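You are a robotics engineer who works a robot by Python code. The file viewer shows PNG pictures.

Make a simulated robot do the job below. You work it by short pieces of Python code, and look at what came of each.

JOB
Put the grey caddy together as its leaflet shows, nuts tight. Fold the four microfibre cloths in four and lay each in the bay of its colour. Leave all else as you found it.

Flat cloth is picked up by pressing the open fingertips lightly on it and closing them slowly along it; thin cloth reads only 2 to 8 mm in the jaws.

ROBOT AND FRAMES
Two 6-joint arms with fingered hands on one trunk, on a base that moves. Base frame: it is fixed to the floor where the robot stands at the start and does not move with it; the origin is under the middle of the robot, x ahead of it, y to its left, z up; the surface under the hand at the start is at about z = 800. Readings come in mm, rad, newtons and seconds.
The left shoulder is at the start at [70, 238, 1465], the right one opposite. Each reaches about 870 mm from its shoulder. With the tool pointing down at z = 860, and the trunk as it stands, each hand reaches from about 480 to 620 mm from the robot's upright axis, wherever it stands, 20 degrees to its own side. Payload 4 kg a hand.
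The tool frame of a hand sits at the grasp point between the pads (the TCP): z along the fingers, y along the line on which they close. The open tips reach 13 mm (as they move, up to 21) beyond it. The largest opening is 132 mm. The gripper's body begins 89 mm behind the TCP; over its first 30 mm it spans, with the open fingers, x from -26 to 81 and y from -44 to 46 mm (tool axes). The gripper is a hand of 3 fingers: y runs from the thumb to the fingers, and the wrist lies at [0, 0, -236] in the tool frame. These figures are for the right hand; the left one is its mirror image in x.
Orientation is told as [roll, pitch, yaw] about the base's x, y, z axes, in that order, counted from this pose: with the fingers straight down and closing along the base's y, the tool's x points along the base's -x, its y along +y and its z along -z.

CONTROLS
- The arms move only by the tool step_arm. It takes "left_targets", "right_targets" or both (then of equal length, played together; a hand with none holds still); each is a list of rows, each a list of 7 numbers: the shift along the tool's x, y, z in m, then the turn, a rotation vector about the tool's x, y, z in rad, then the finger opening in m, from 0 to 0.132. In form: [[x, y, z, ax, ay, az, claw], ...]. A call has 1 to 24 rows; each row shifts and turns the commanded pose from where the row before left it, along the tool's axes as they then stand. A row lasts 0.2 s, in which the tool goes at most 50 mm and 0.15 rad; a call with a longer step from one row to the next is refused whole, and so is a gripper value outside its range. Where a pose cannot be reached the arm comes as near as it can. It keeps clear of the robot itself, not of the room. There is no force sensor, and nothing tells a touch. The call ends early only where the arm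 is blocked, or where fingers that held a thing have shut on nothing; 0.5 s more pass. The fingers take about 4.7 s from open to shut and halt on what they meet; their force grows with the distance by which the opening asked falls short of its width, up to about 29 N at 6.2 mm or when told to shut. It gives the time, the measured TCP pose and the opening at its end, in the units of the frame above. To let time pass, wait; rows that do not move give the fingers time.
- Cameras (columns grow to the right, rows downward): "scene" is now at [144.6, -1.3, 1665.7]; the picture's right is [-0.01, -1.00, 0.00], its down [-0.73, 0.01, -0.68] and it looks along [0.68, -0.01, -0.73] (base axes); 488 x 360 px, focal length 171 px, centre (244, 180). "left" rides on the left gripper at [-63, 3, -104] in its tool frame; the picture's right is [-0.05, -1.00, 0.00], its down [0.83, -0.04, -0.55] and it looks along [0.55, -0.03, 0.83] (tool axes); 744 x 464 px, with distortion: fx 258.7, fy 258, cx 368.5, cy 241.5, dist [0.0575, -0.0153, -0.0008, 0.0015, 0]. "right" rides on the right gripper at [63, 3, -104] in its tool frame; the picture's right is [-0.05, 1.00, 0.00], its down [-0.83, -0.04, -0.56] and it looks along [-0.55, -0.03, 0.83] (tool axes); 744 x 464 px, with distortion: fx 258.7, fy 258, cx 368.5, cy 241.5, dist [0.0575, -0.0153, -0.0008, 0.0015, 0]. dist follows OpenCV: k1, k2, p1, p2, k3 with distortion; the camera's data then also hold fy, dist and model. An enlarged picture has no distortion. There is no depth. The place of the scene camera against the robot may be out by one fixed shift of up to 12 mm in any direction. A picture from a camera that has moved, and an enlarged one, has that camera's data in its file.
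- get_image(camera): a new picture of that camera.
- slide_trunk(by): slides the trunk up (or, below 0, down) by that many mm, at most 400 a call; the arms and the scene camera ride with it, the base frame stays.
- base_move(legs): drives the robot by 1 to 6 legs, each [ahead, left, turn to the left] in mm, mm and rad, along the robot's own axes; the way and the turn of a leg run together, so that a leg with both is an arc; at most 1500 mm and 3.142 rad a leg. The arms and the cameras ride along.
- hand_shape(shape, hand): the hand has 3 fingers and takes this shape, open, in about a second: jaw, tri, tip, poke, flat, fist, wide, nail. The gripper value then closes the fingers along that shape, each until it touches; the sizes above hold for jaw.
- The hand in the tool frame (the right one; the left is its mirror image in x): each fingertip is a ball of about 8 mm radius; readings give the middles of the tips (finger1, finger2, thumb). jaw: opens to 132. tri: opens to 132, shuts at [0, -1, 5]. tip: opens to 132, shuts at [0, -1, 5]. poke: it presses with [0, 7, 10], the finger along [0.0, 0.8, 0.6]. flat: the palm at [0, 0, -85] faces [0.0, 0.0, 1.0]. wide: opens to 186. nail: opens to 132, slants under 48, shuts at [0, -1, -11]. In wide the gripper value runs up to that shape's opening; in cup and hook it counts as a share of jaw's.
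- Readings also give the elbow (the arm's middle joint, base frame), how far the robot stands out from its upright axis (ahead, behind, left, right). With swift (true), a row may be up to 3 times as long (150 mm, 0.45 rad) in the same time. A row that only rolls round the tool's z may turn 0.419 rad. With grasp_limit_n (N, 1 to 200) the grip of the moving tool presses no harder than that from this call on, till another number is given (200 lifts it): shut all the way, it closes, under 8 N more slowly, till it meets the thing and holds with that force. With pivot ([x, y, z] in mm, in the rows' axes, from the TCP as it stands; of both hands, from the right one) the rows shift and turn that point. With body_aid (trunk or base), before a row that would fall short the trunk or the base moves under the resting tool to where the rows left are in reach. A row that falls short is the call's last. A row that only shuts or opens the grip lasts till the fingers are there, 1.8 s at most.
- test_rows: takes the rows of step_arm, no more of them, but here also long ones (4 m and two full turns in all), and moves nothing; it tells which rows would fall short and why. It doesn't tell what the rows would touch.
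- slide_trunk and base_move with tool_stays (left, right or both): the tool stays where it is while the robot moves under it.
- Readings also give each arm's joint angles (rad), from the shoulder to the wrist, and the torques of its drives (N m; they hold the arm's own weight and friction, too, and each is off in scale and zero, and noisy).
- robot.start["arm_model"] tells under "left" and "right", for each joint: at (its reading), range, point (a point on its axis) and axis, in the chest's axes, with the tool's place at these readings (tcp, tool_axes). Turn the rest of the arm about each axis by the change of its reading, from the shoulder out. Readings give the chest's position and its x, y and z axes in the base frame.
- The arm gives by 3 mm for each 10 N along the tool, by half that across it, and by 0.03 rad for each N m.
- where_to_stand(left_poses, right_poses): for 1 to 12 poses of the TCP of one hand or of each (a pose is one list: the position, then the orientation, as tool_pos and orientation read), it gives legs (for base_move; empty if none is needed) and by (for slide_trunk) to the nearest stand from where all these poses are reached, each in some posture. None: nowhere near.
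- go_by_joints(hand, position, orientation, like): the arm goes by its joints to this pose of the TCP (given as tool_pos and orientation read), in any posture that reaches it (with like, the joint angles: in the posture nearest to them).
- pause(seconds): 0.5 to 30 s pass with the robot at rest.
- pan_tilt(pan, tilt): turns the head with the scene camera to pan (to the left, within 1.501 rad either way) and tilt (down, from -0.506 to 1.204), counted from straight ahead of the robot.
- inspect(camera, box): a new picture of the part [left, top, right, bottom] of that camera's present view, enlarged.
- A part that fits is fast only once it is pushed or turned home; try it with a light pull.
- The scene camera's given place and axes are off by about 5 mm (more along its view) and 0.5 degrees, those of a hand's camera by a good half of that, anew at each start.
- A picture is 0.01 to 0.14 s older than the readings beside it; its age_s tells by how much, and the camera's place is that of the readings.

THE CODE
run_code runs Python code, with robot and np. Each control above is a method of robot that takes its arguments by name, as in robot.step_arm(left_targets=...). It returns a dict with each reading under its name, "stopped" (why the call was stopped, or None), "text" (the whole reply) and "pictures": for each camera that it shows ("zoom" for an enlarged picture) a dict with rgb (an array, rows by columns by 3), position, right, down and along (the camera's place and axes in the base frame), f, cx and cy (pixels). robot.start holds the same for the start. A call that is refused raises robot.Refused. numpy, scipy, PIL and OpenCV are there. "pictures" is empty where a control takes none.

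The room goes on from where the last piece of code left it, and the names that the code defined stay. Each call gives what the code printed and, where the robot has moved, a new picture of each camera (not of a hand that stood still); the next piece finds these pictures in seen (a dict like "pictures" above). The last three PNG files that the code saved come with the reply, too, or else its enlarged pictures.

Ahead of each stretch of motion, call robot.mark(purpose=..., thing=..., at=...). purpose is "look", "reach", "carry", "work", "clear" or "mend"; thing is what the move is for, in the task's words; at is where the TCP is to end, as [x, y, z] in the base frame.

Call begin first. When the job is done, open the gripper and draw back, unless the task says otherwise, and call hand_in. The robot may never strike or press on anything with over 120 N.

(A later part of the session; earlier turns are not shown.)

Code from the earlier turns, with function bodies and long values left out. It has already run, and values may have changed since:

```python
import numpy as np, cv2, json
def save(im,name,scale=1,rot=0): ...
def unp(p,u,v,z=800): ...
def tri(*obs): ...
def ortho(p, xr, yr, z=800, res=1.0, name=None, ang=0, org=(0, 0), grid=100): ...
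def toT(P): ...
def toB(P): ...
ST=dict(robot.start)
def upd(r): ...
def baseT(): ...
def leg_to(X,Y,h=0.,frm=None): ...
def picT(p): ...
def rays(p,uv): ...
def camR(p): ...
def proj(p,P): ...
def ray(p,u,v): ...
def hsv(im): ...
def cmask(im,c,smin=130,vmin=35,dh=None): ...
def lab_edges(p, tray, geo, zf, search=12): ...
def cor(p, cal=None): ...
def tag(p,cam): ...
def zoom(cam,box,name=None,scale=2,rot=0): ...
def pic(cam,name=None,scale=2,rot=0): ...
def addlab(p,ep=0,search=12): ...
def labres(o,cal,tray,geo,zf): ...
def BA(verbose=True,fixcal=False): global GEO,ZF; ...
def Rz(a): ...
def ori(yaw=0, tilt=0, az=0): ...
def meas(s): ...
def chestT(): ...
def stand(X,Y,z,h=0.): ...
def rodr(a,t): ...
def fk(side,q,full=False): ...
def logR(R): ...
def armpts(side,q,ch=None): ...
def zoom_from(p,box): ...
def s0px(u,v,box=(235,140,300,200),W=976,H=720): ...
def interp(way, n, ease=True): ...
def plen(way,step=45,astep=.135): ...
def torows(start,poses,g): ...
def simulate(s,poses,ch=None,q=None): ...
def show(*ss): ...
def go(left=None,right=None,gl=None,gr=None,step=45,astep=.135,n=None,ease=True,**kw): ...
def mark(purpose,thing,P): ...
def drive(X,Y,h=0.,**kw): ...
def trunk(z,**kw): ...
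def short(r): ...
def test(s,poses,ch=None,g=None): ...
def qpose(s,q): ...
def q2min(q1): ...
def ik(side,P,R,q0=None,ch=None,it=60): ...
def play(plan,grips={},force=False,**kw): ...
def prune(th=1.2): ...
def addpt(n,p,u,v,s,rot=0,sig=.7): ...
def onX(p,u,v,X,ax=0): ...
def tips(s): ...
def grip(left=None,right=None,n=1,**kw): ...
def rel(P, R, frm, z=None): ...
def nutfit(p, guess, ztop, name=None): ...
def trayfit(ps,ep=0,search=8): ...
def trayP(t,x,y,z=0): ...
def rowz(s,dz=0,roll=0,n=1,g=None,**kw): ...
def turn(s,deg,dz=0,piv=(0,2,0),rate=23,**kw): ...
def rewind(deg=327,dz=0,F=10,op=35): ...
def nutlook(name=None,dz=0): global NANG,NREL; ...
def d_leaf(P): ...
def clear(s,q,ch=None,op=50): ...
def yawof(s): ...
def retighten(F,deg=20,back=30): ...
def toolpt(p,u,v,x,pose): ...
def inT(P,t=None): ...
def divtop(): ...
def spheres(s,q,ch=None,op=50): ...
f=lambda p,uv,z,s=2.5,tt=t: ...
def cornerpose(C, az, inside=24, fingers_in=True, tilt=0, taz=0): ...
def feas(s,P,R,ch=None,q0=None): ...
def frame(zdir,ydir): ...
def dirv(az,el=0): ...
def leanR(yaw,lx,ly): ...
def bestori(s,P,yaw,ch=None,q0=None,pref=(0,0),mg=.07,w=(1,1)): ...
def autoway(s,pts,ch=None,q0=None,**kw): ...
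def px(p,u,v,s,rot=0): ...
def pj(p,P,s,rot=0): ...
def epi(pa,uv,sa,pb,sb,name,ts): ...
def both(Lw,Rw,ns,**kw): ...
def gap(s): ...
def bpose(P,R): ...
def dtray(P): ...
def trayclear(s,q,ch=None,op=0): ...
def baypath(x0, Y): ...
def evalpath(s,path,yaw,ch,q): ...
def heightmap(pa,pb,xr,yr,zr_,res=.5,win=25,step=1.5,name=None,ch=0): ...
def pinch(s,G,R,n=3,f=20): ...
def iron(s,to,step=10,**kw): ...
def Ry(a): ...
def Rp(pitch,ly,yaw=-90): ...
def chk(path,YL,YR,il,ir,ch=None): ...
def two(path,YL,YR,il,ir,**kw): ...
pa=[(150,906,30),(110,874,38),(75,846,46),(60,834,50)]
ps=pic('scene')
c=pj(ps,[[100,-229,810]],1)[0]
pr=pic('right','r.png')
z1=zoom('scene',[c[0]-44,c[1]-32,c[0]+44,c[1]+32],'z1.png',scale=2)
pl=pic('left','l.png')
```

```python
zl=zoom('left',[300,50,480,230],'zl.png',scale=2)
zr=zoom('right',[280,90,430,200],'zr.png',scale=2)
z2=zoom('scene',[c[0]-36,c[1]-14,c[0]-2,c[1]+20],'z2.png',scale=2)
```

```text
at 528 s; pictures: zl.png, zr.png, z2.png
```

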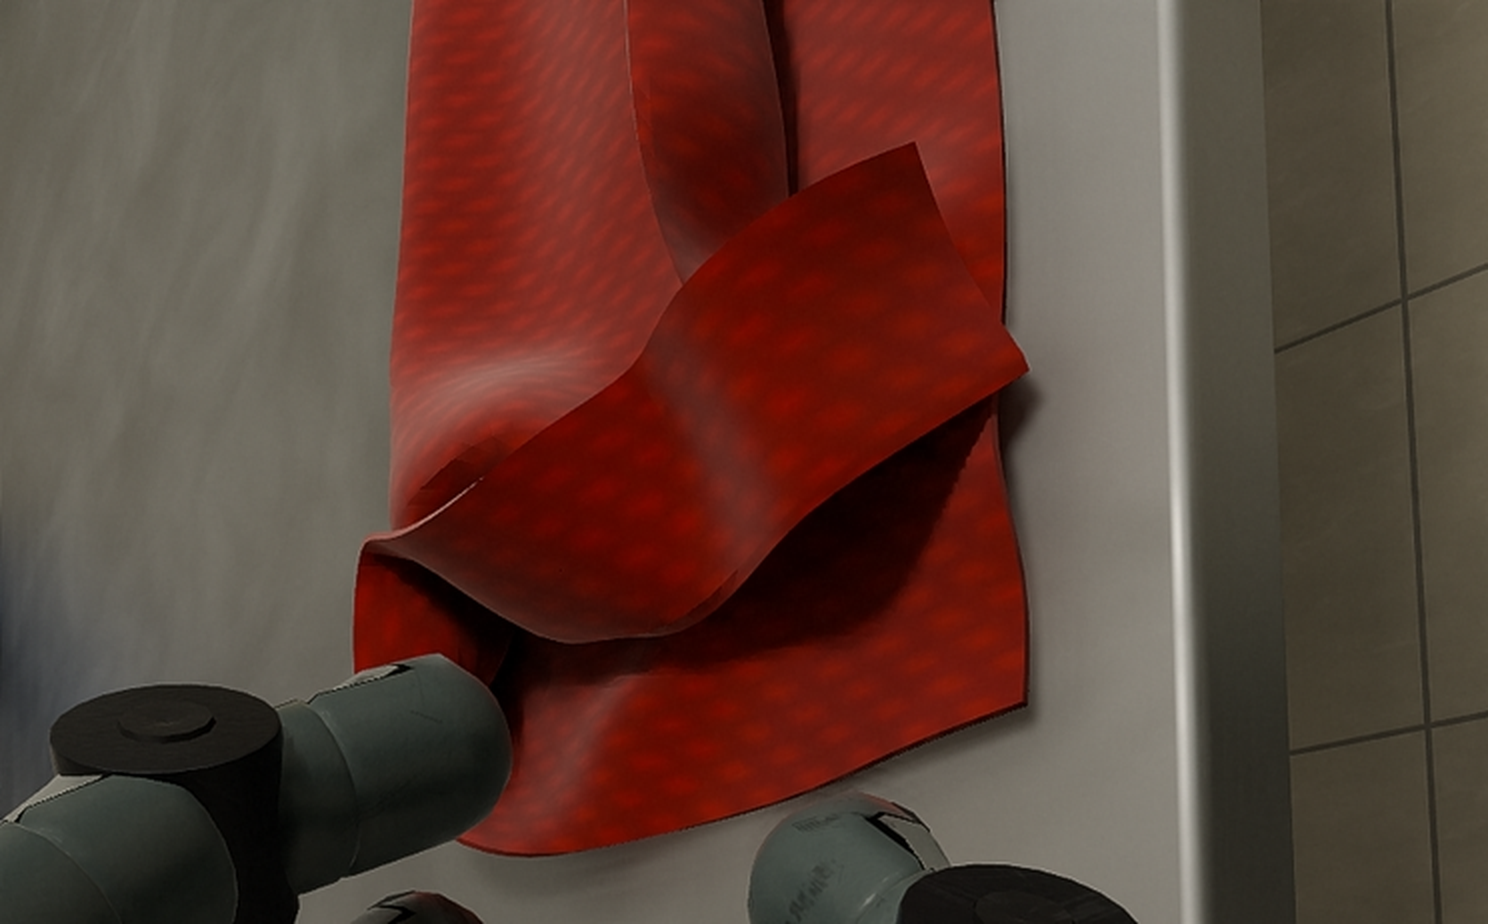

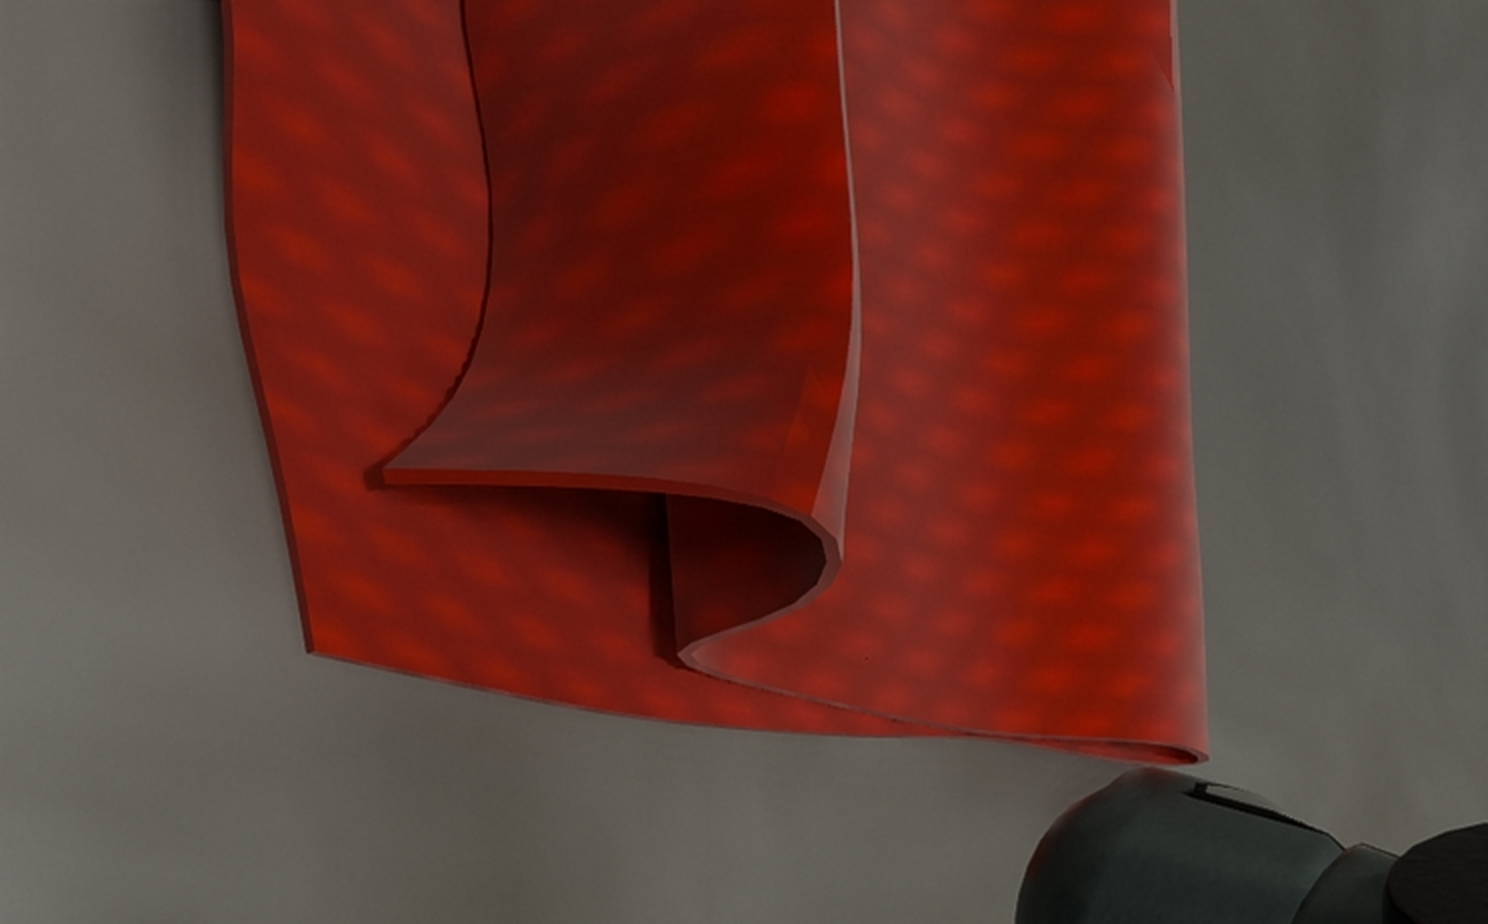

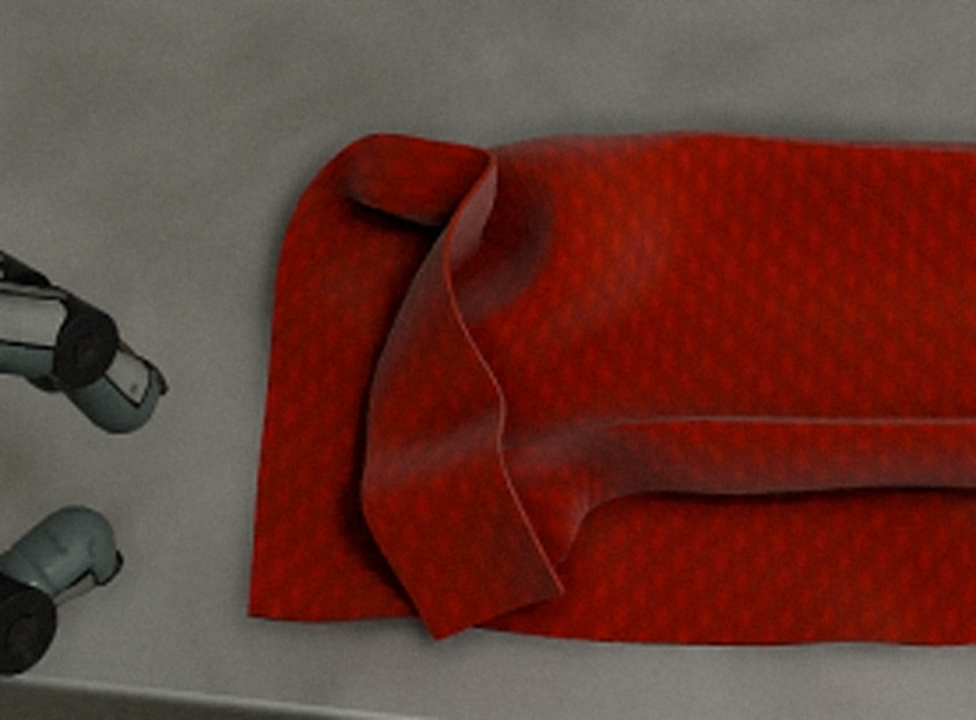

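```python
print('D',tri(px(zl,915,143,2),px(z2,563,592,2)),'Dfold',tri(px(zl,1028,370,2),px(z2,437,640,2)),'edge mid',tri(px(zl,682,287,2),px(z2,500,450,2)),'far',tri(px(zl,370,540,2),px(z2,492,152,2)))
print('lowL',tri(px(zl,1026,705,2),px(z2,250,615,2)))
print('B',tri(px(zr,385,470,2),px(z1,752,522,2)),'crest',tri(px(zr,838,560,2),px(z1,777,439,2)),'valley',unp(*px(zr,682,657,2),807),'lowR',tri(px(zr,308,652,2),px(z1,783,539,2)),'foldR',tri(px(zr,1207,760,2),px(z1,759,288,2)))
```

```text
D (array([  20.3, -158.5,  816.2]), [0.4, 0.4]) Dfold (array([  12.7, -131.3,  802.3]), [0.8, 0.8]) edge mid (array([  43.7, -141.9,  832.9]), [0.5, 0.5]) far (array([ 114.9, -131. ,  832.9]), [0.6, 0.6])
lowL (array([ 14.6, -88.9, 800.3]), [0.8, 0.8])
B (array([  40.8, -340.7,  805.4]), [0.2, 0.2]) crest (array([  68.1, -348.3,  827.9]), [0.5, 0.5]) valley [  69.5 -350.4  807. ] lowR (array([  37.1, -354.4,  799.6]), [0.5, 0.5]) foldR (array([ 151.9, -346.9,  805.6]), [0.5, 0.5])
at 528 s; pictures: none, as the robot has not moved
```

```python
print(tri(px(zl,630,100,2),px(z2,640,420,2)),unp(*px(z1,450,424,2),826),unp(*px(z1,450,461,2),805))
for P,R in [([52,-200,850],Rp(10,48)),([52,-178,829],Rp(8,50)),([48,-130,827],Rp(8,52)),([44,-85,826],Rp(8,55))]:
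    print(feas('right',P,R)[0])
print(feas('left',[-10,5,930],Rp(40,-25))[0])
```

```text
(array([  52.5, -171.9,  835.3]), [0.2, 0.2]) [  61.2 -210.9  826. ] [  54.3 -212.3  805. ]
0.08435419603680559
0.05990866473770014
-0.019315097218426974
-0.4695887242412797
0.41431375143175775
at 528 s; pictures: none, as the robot has not moved
```

```python
mark('mend','red cloth',[52,-180,828])
b=baseT();drive(b[0],b[1],0.0);show()
for P,R in [([48,-150,862],Rp(20,-30)),([52,-182,850],Rp(5,-28)),([52,-178,826],Rp(3,-28)),([50,-130,826],Rp(3,-22)),([46,-85,824],Rp(3,-15))]:
    print(round(feas('left',P,R)[0],2))
```

```text
base [-441.162, -227.699, 0.003]
left [  32.  -104.5  864.6] rpy [  56.4  -26.4 -130.6] grip 22.3 q [-0.12, 0.14, 1.47, 1.24, -0.98, -0.96]
right [   2.5 -451.   865.1] rpy [ 53.9  22.8 -68.9] grip 22.5 q [-0.38, 0.35, 1.67, 1.31, -0.62, -0.75]
0.03
-0.12
-0.01
0.04
0.07
at 529 s; pictures: scene, right, left
```

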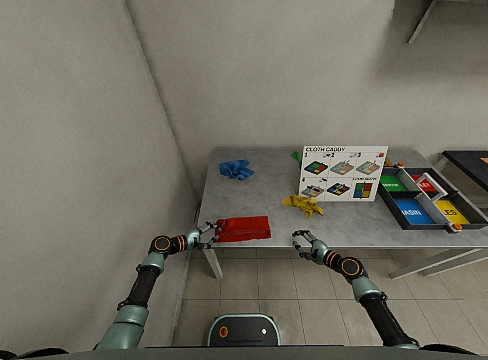

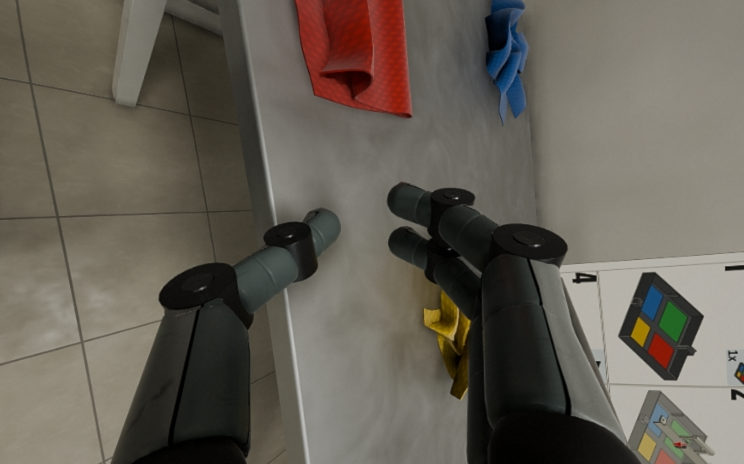

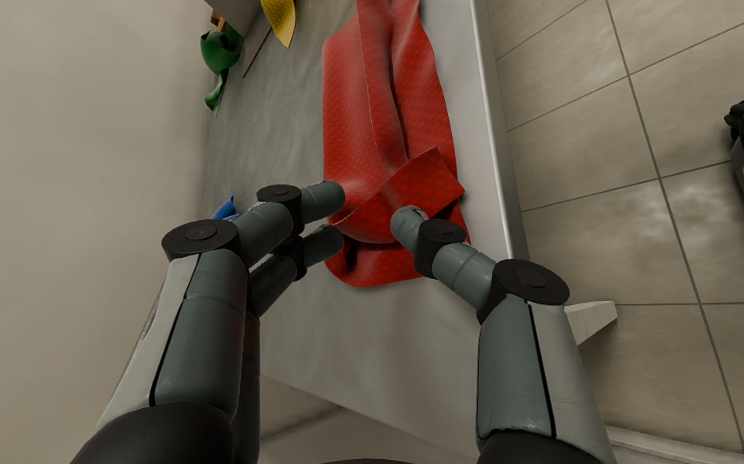

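```python
mark('mend','red cloth',[46,-70,835])
go(left=[([46,-160,868],Rp(25,-38)),([52,-184,850],Rp(12,-38)),([52,-180,826],Rp(10,-37))],gl=32,step=30)
z0=zoom('left',[260,60,500,300],'z0.png',scale=2)
go(left=[([50,-135,826],Rp(10,-32)),([48,-95,825],Rp(10,-27)),([46,-70,830],Rp(10,-25)),([44,-55,862],Rp(15,-28))],step=16)
ps=pic('scene');c=pj(ps,[[80,-222,810]],1)[0]
z1=zoom('scene',[c[0]-44,c[1]-32,c[0]+44,c[1]+32],'z1.png',scale=2)
pl=pic('left','l.png')
```

```text
at 533 s; pictures: scene, left, z0.png, z1.png, l.png
```

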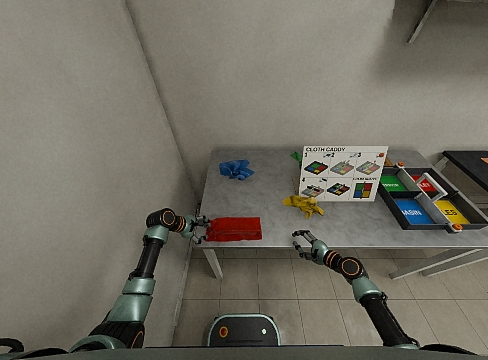

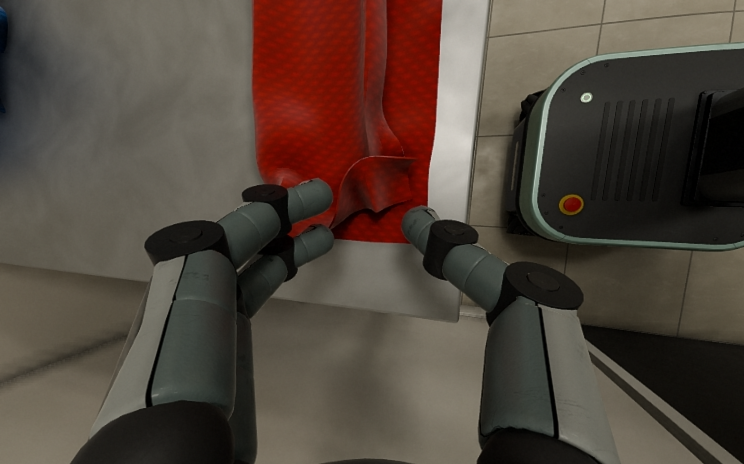

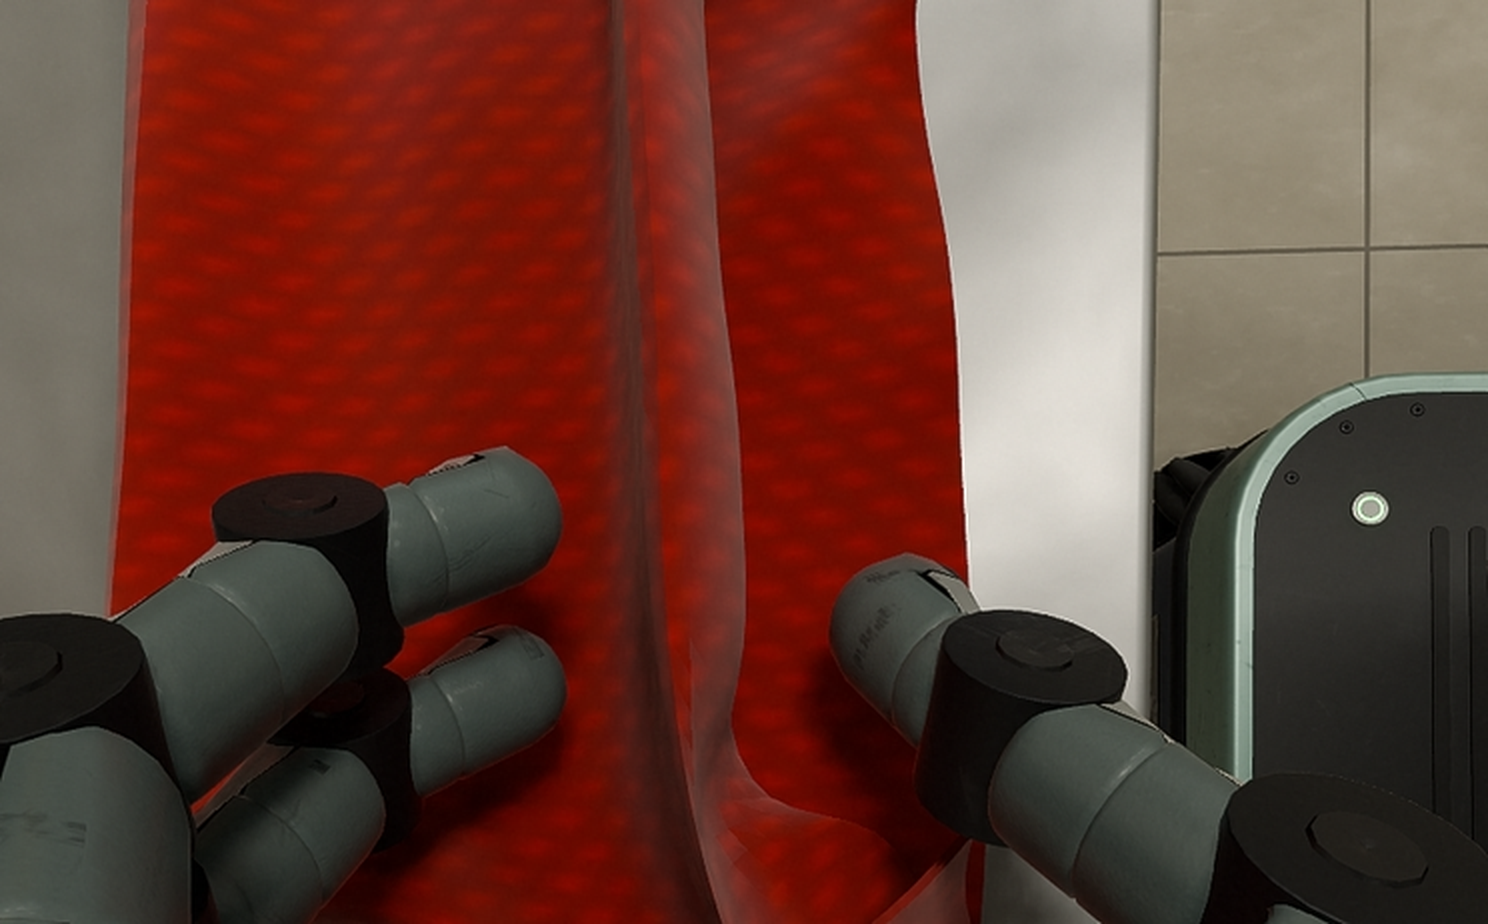

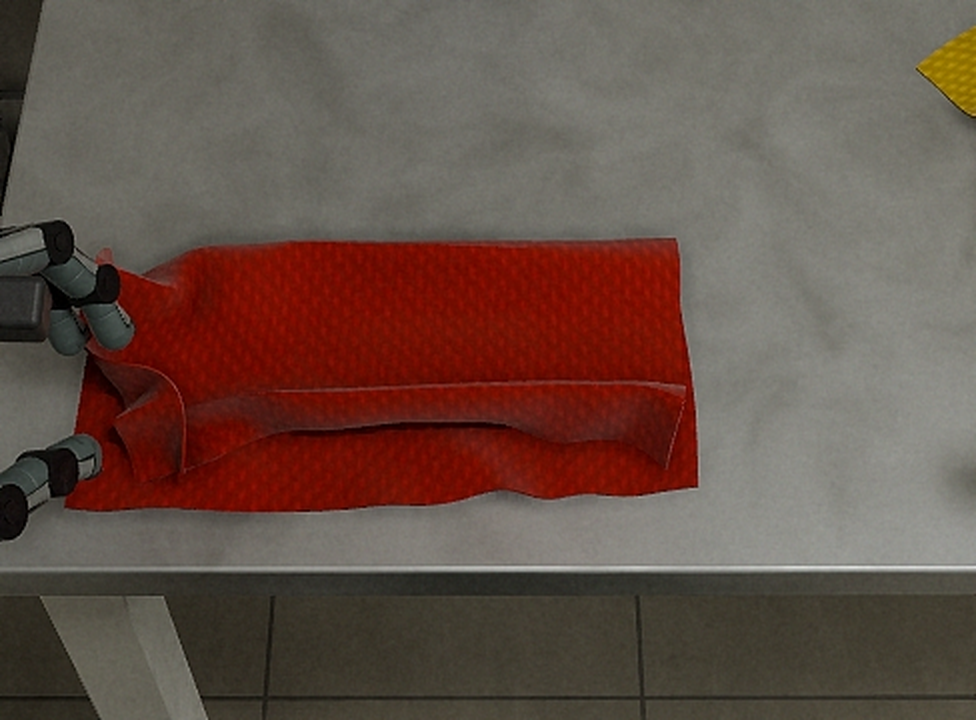

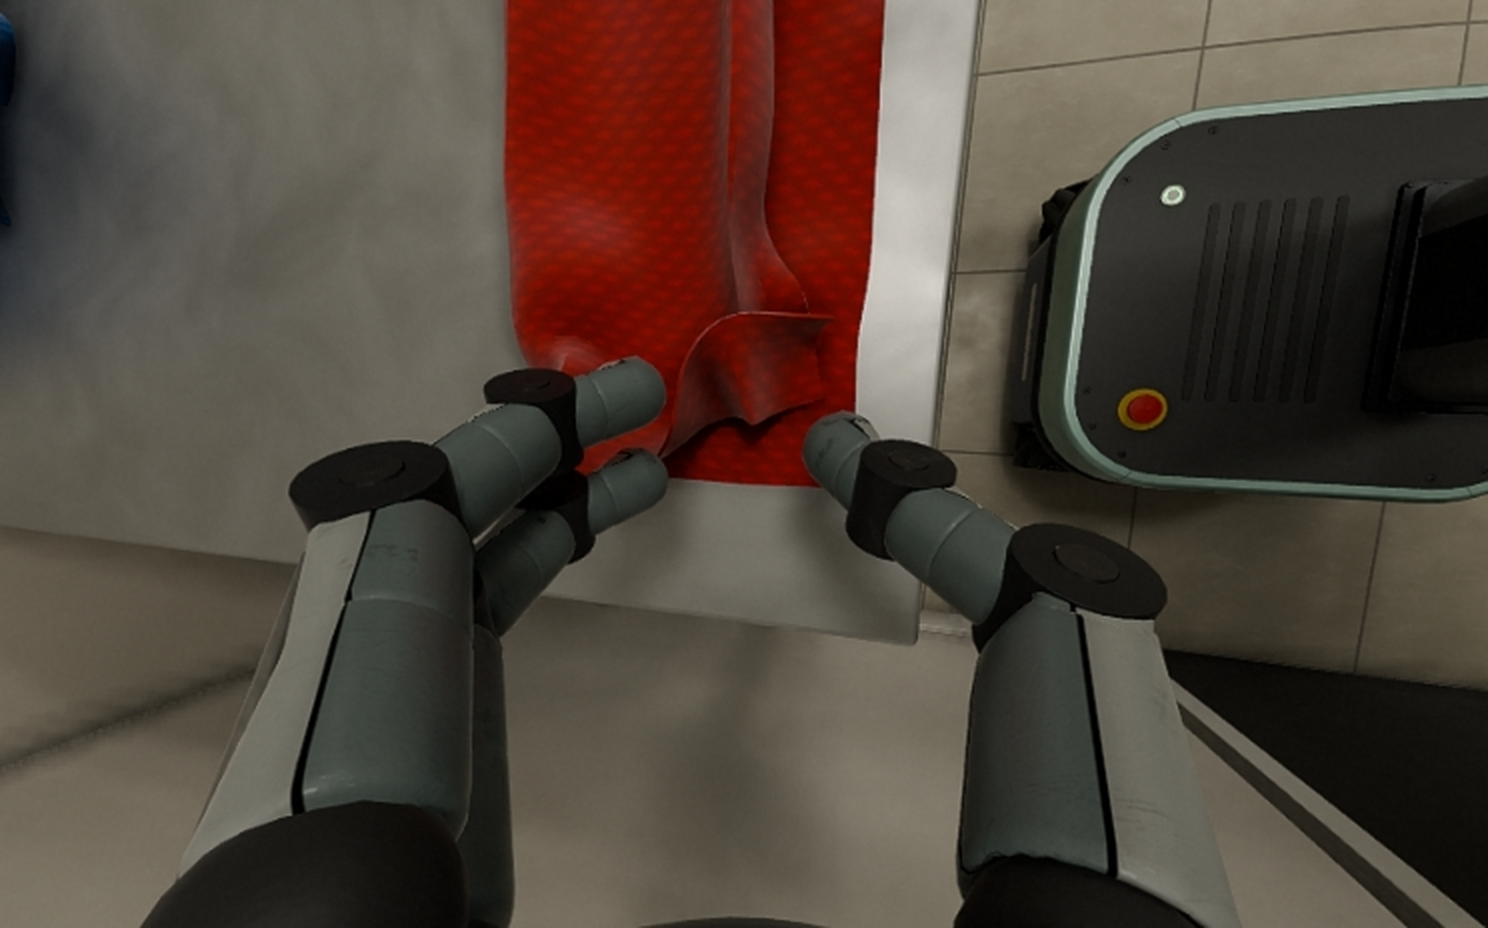

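```python
zl=zoom('left',[310,120,450,250],'zl.png',scale=2)
z2=zoom('scene',[c[0]-42,c[1]-14,c[0]-12,c[1]+18],'z2.png',scale=2)
zr=zoom('right',[290,10,420,120],'zr.png',scale=2)
```

```text
at 533 s; pictures: zl.png, z2.png, zr.png
```

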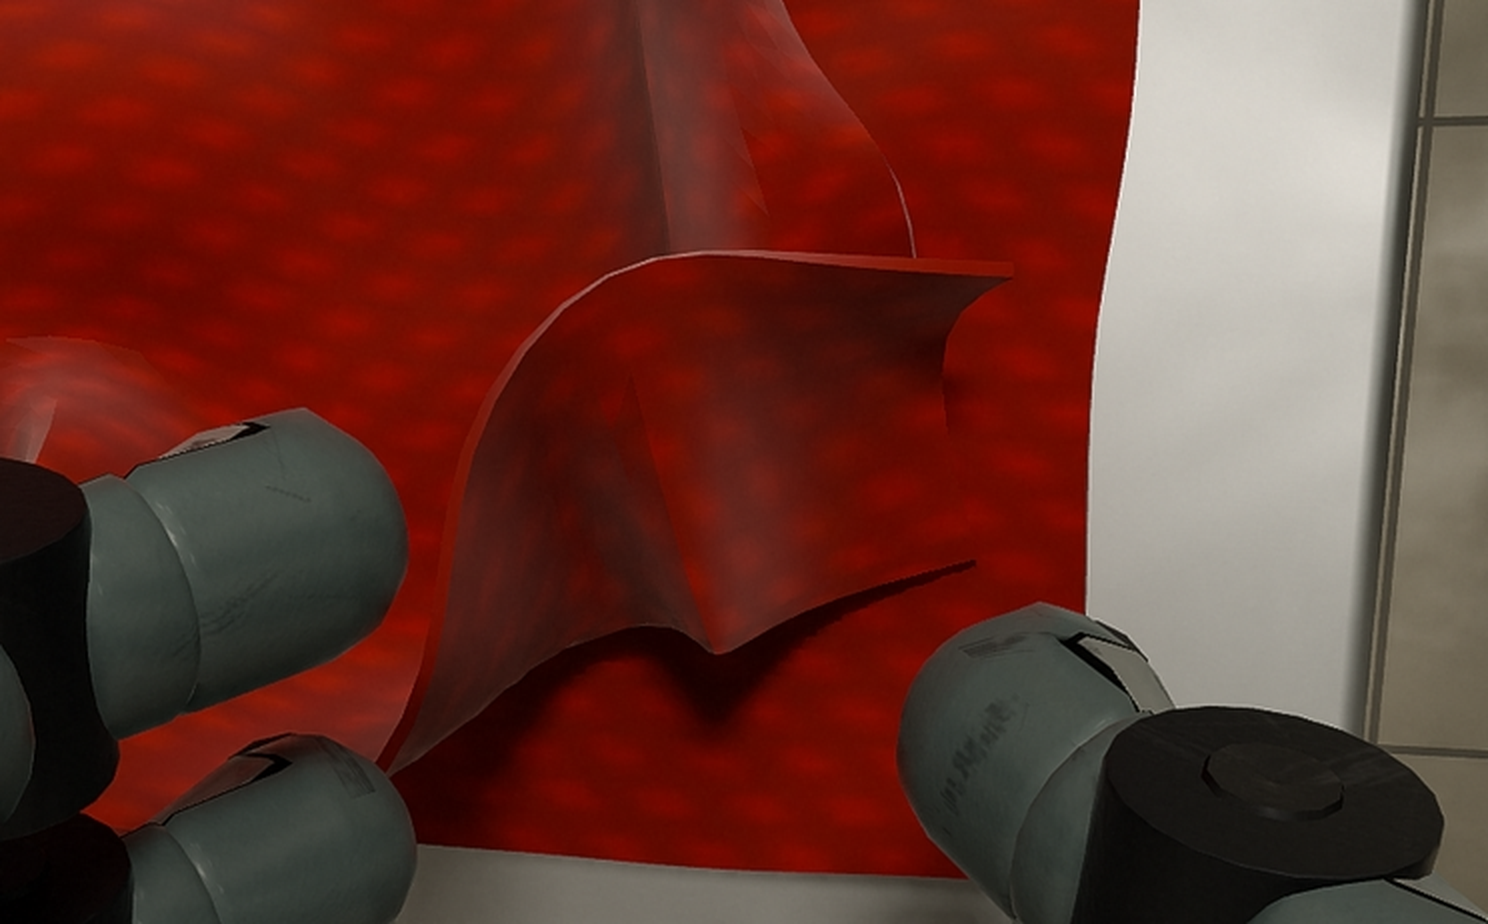

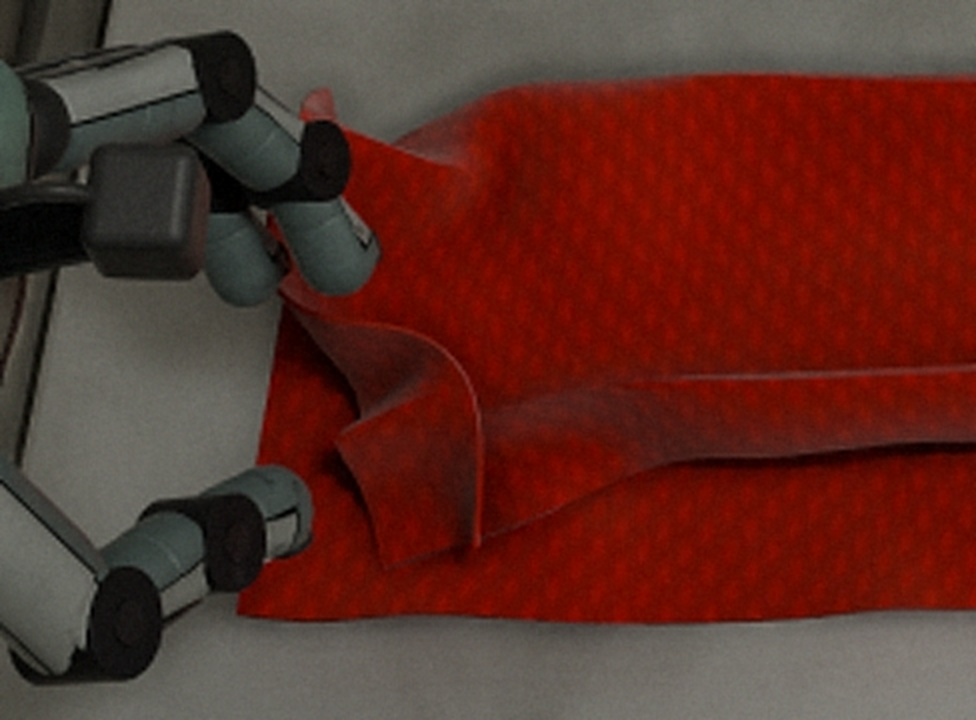

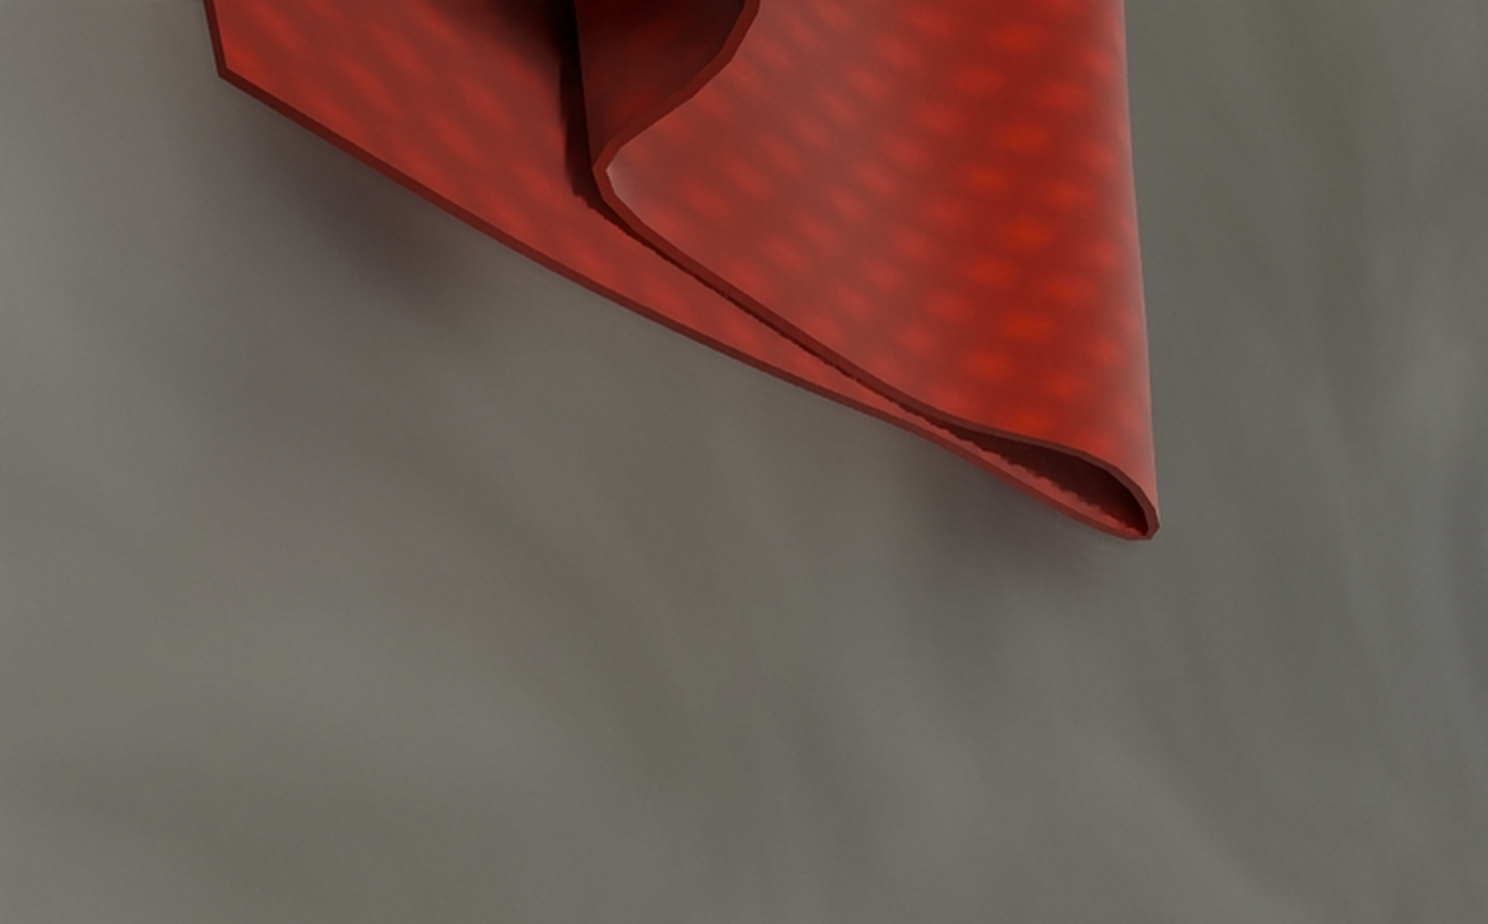

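```python
print('D',tri(px(zl,1012,268,2),px(z2,478,545,2)),'Dfold',tri(px(zl,975,563,2),px(z2,385,568,2)),'top',tri(px(zl,760,252,2),px(z2,479,420,2)),'knob',tri(px(zl,718,653,2),px(z2,335,436,2)))
print('A',unp(*px(z2,238,614,2),802),'C',tri(px(zr,222,72,2),px(z1,697,487,2)),'B',unp(*px(z1,667,468,2),806),'crest',unp(*px(z1,684,387,2),828),'foldR',tri(px(zr,1157,527,2),px(z1,677,239,2)))
for p in (20,35,50):
  for ly in (0,-15,-25):
    R=Ry(-p)@leanR(0,0,ly)
    print(p,ly,round(feas('left',[38,-100,826],R)[0],2),end=' | ')
```

```text
D (array([ 27.7, -93.9, 818. ]), [0.4, 0.4]) Dfold (array([ 30.9, -71.4, 798.1]), [0.0, 0.0]) top (array([ 47.1, -92.9, 832. ]), [0.9, 0.9]) knob (array([ 50.6, -61.5, 819. ]), [0.2, 0.2])
A [ 19.5 -42.9 802. ] C (array([  28.5, -309.3,  800.2]), [0.1, 0.1]) B [  34.5 -296.6  806. ] crest [  60.5 -303.9  828. ] foldR (array([ 143.9, -307.8,  804.8]), [0.2, 0.2])
20 0 -0.91 | 20 -15 0.01 | 20 -25 0.13 | 35 0 -0.93 | 35 -15 0.01 | 35 -25 0.13 | 50 0 -0.76 | 50 -15 0.01 | 50 -25 0.13 |
at 533 s; pictures: none, as the robot has not moved
```

```python
Cr=unp(*px(z1,585,382,2),828);print(Cr,unp(*px(z1,585,440,2),805))
G=np.array([Cr[0]-1,Cr[1]-3,826])
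R=Rp(5,44);print(feas('right',G,R)[0],feas('right',G+[0,-15,35],R)[0],feas('right',G+[110,5,40],Rp(0,42))[0])
mark('mend','red cloth',G)
go(right=[([50,-330,880],Rp(20,42)),(G+[0,-15,35],R),(G,R)],gr=22)
z0=zoom('right',[260,90,500,300],'z0.png',scale=2)
```

```text
[  62.8 -261.9  828. ] [  47.3 -262.2  805. ]
0.10274365152710442 0.12893334994115063 -0.13654794996168046
at 536 s; pictures: scene, right, z0.png
```

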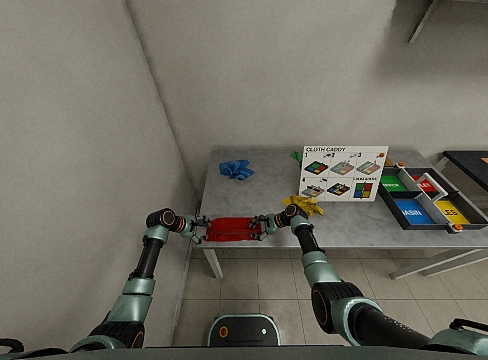

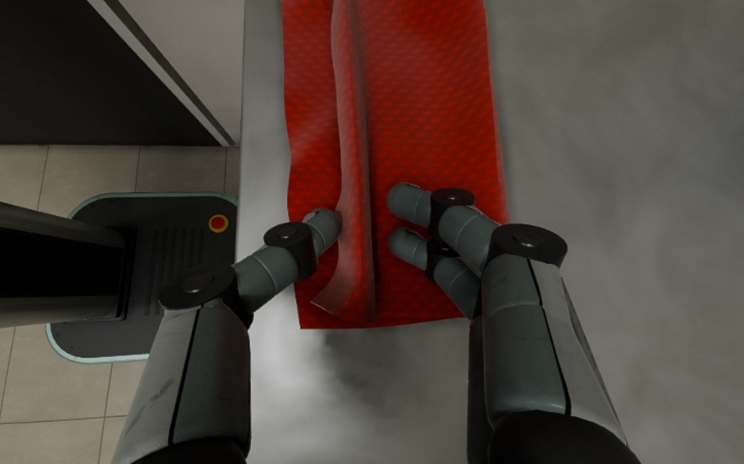

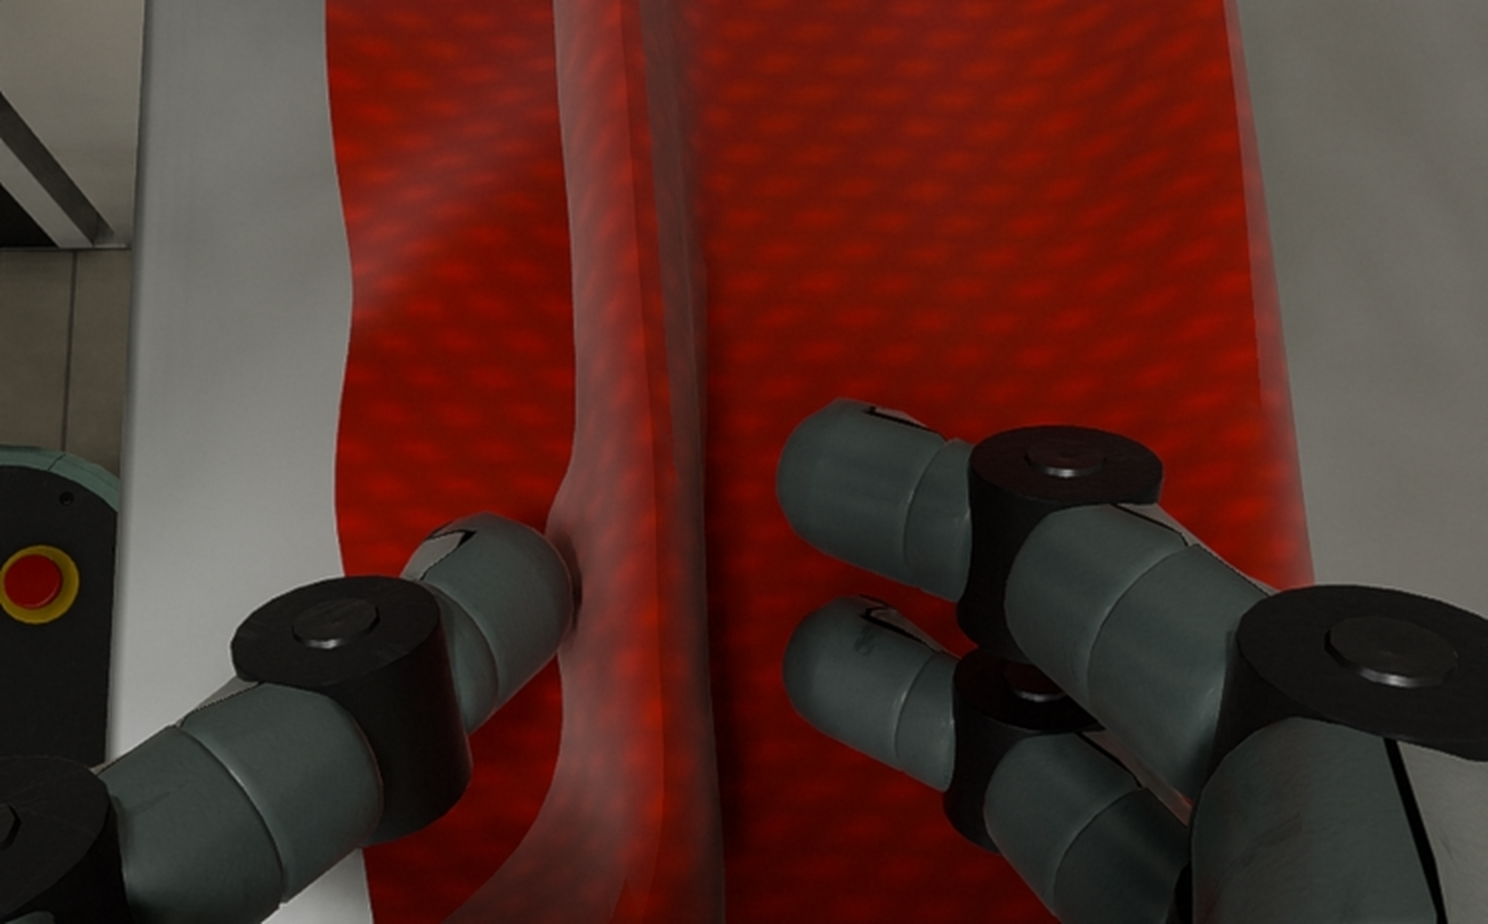

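```python
mark('mend','red cloth',[185,-262,845])
grip(right=0,grasp_limit_n=15);print(gap('right'))
go(right=[([75,-262,865],Rp(8,44)),([130,-260,880],Rp(14,44)),([185,-262,848],Rp(18,44))],step=35)
print(gap('right'))
z1=zoom('scene',[c[0]-44,c[1]-40,c[0]+44,c[1]+24],'z1.png',scale=2)
```

```text
[20.7 19.6 16.2]
[20.2 19.7 15.8]
at 540 s; pictures: scene, right, z1.png
```

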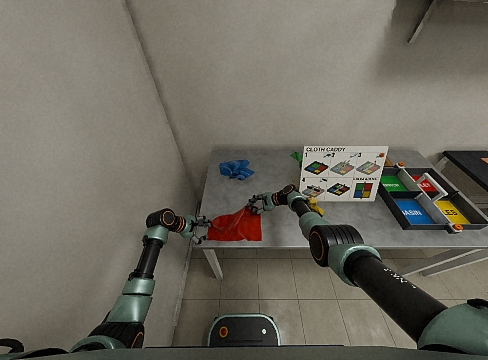

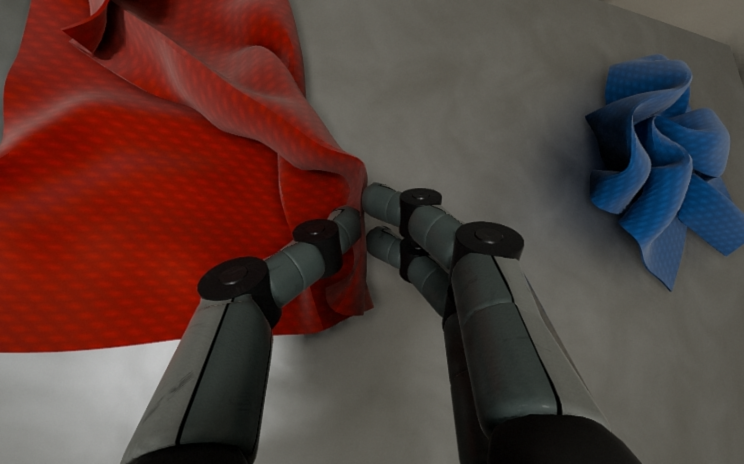

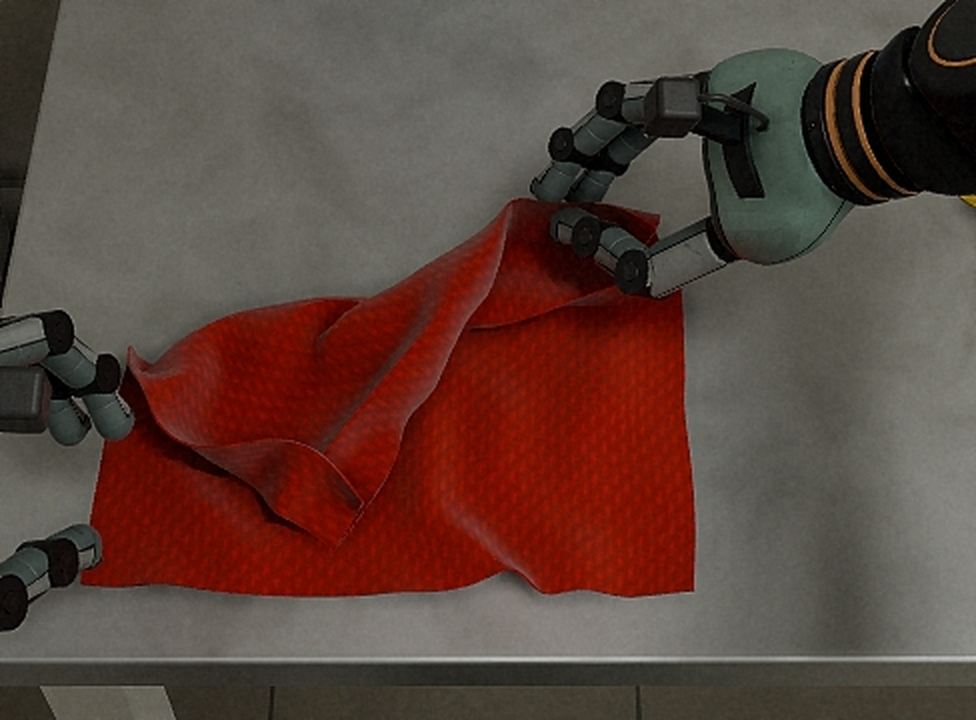

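```python
A_=unp(*px(z1,81,582,2),802);C_=unp(*px(z1,694,591,2),802);print(A_,C_,unp(*px(z1,200,660,2),799),unp(*px(z1,800,660,2),799))
def nomtips(s,op):
    sg=1 if s=='right' else -1;h=op/2+8.5
    return np.array([[12*sg,h,5],[-12*sg,h,5],[0,-h-.5,4]])
def tipat(s,i,Pt,R,op): return np.array(Pt,float)-R@nomtips(s,op)[i]
print(ST['left_fingertips'],ST['left_grip_width'],nomtips('left',32))
RLp,RRp=Rp(22,-28),Rp(22,38)
tl=np.array([80,-76,808.5]);tr=np.array([78,-280,808.5]);dl=np.array([-40-A_[0],-46,0]);dr=np.array([-40-C_[0],-46,0])
for s,t,d,R in(('left',tl,dl,RLp),('right',tr,dr,RRp)):
    print(s,[round(feas(s,tipat(s,2,t+k*d,R,32),R)[0],2) for k in(0,1)])
for p in (60,70,80):
    print(p,[round(feas(s,P,Rp(p,ly))[0],2) for s,P,ly in(('left',[-28,-108,798],-40),('right',[-28,-342,798],40),('left',[-60,-80,798],-40),('right',[-60,-370,798],40))])
```

```text
[ 26.1 -48.4 802. ] [  22. -307.  802.] [  -5.5 -101.5  799. ] [  -5.8 -349.   799. ]
[[-12.5, 24.1, 4.7], [12.0, 23.3, 4.6], [0.3, -25.7, 4.8]] 32.3 [[-12.   24.5   5. ]
 [ 12.   24.5   5. ]
 [  0.  -25.    4. ]]
left [0.21, 0.1]
right [0.1, 0.2]
60 [0.23, 0.24, 0.3, 0.31]
70 [0.23, 0.23, 0.29, 0.29]
80 [0.22, 0.23, 0.28, 0.28]
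at 540 s; pictures: none, as the robot has not moved
```

```python
mark('mend','red cloth',tipat('right',2,tr+dr,RRp,32))
grip(right=32,grasp_limit_n=20)
PLp,PRp=tipat('left',2,tl,RLp,32),tipat('right',2,tr,RRp,32)
go(left=[(PLp+[-10,8,45],RLp),(PLp+[0,0,18],RLp)],right=[([175,-285,885],Rp(20,42)),(PRp+[5,-3,50],RRp),(PRp+[0,0,18],RRp)])
go(left=[(PLp,RLp)],right=[(PRp,RRp)],n=2)
print(tips('left')[2],tips('right')[2])
go(left=[(PLp+dl,RLp)],right=[(PRp+dr,RRp)],n=6)
print(tips('left')[2],tips('right')[2])
c=pj(ps,[[50,-225,800]],1)[0]
z1=zoom('scene',[c[0]-44,c[1]-34,c[0]+44,c[1]+30],'z1.png',scale=2)
```

```text
[ 80.4 -75.9 811.8] [  78.  -280.1  811.8]
[  19.  -120.1  811.4] [  19.8 -325.   811.5]
at 546 s; pictures: scene, right, left, z1.png
```

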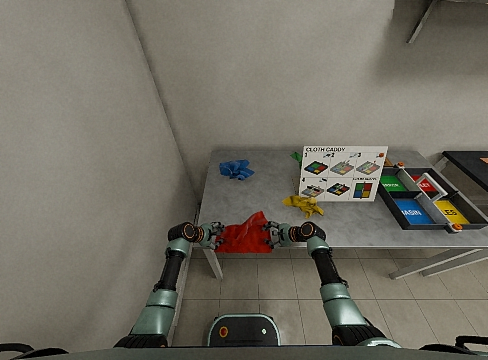

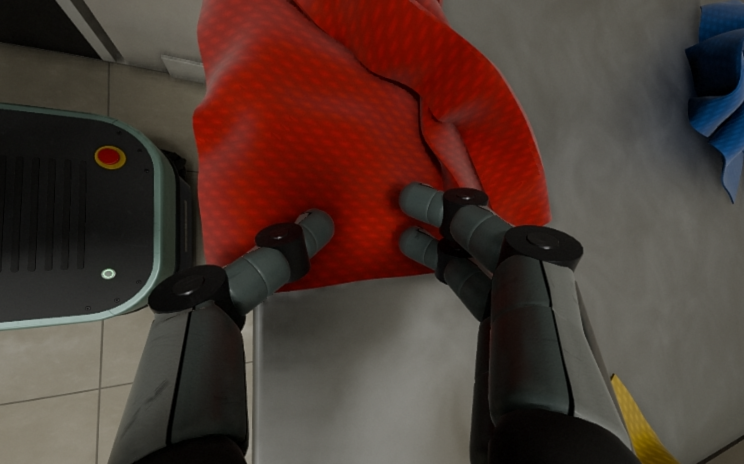

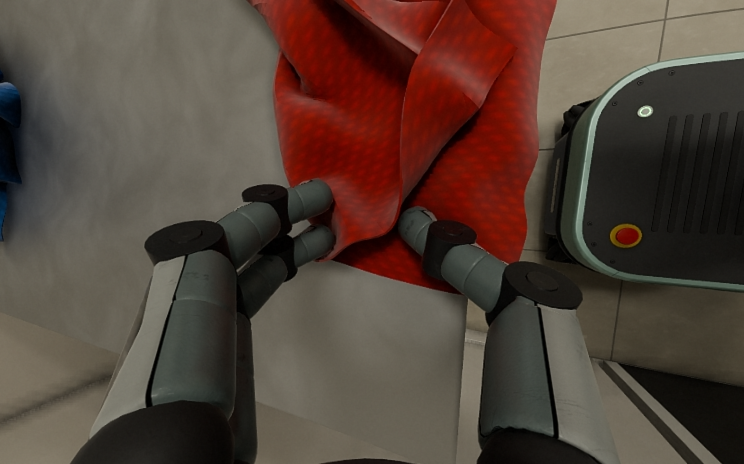

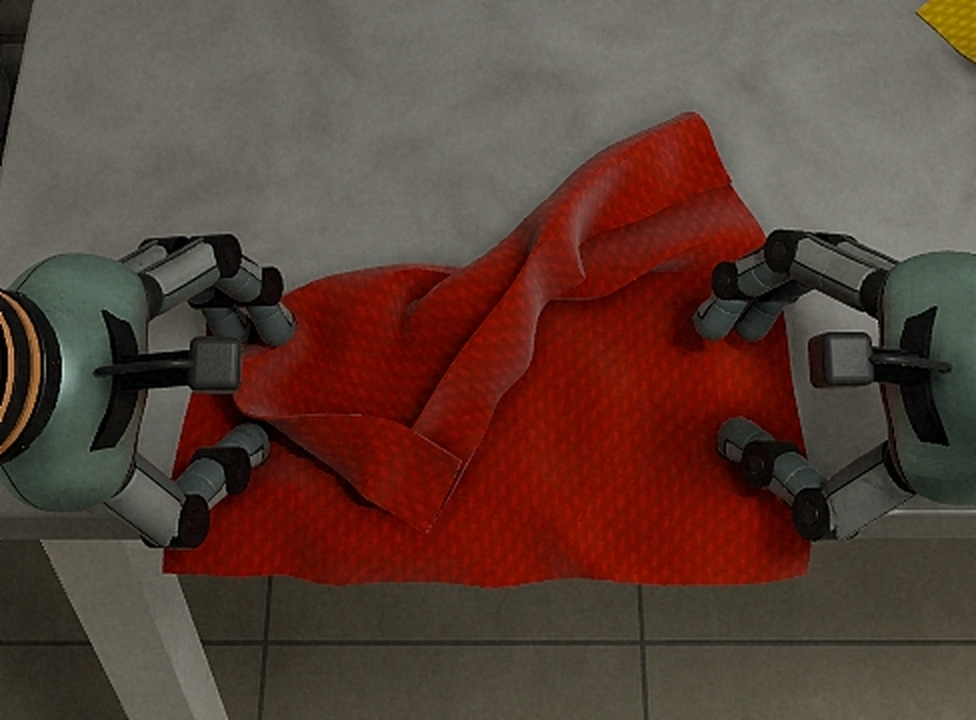

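```python
RLf,RRf=Rp(72,-42),Rp(72,42)
mark('reach','red cloth',[-68,-385,797])
go(left=[(PLp+dl+[-8,8,25],Rp(28,-30)),([-50,-62,838],Rp(55,-40)),([-68,-58,797],RLf)],right=[(PRp+dr+[-8,-8,25],Rp(28,38)),([-50,-382,838],Rp(55,42)),([-68,-385,797],RRf)],gl=32,gr=32)
z1=zoom('scene',[c[0]-44,c[1]-24,c[0]+44,c[1]+40],'z1.png',scale=2)
zl=zoom('left',[260,60,500,300],'zl.png',scale=2)
zr=zoom('right',[250,60,490,300],'zr.png',scale=2)
```

```text
at 548 s; pictures: scene, right, left, z1.png, zl.png, zr.png
```

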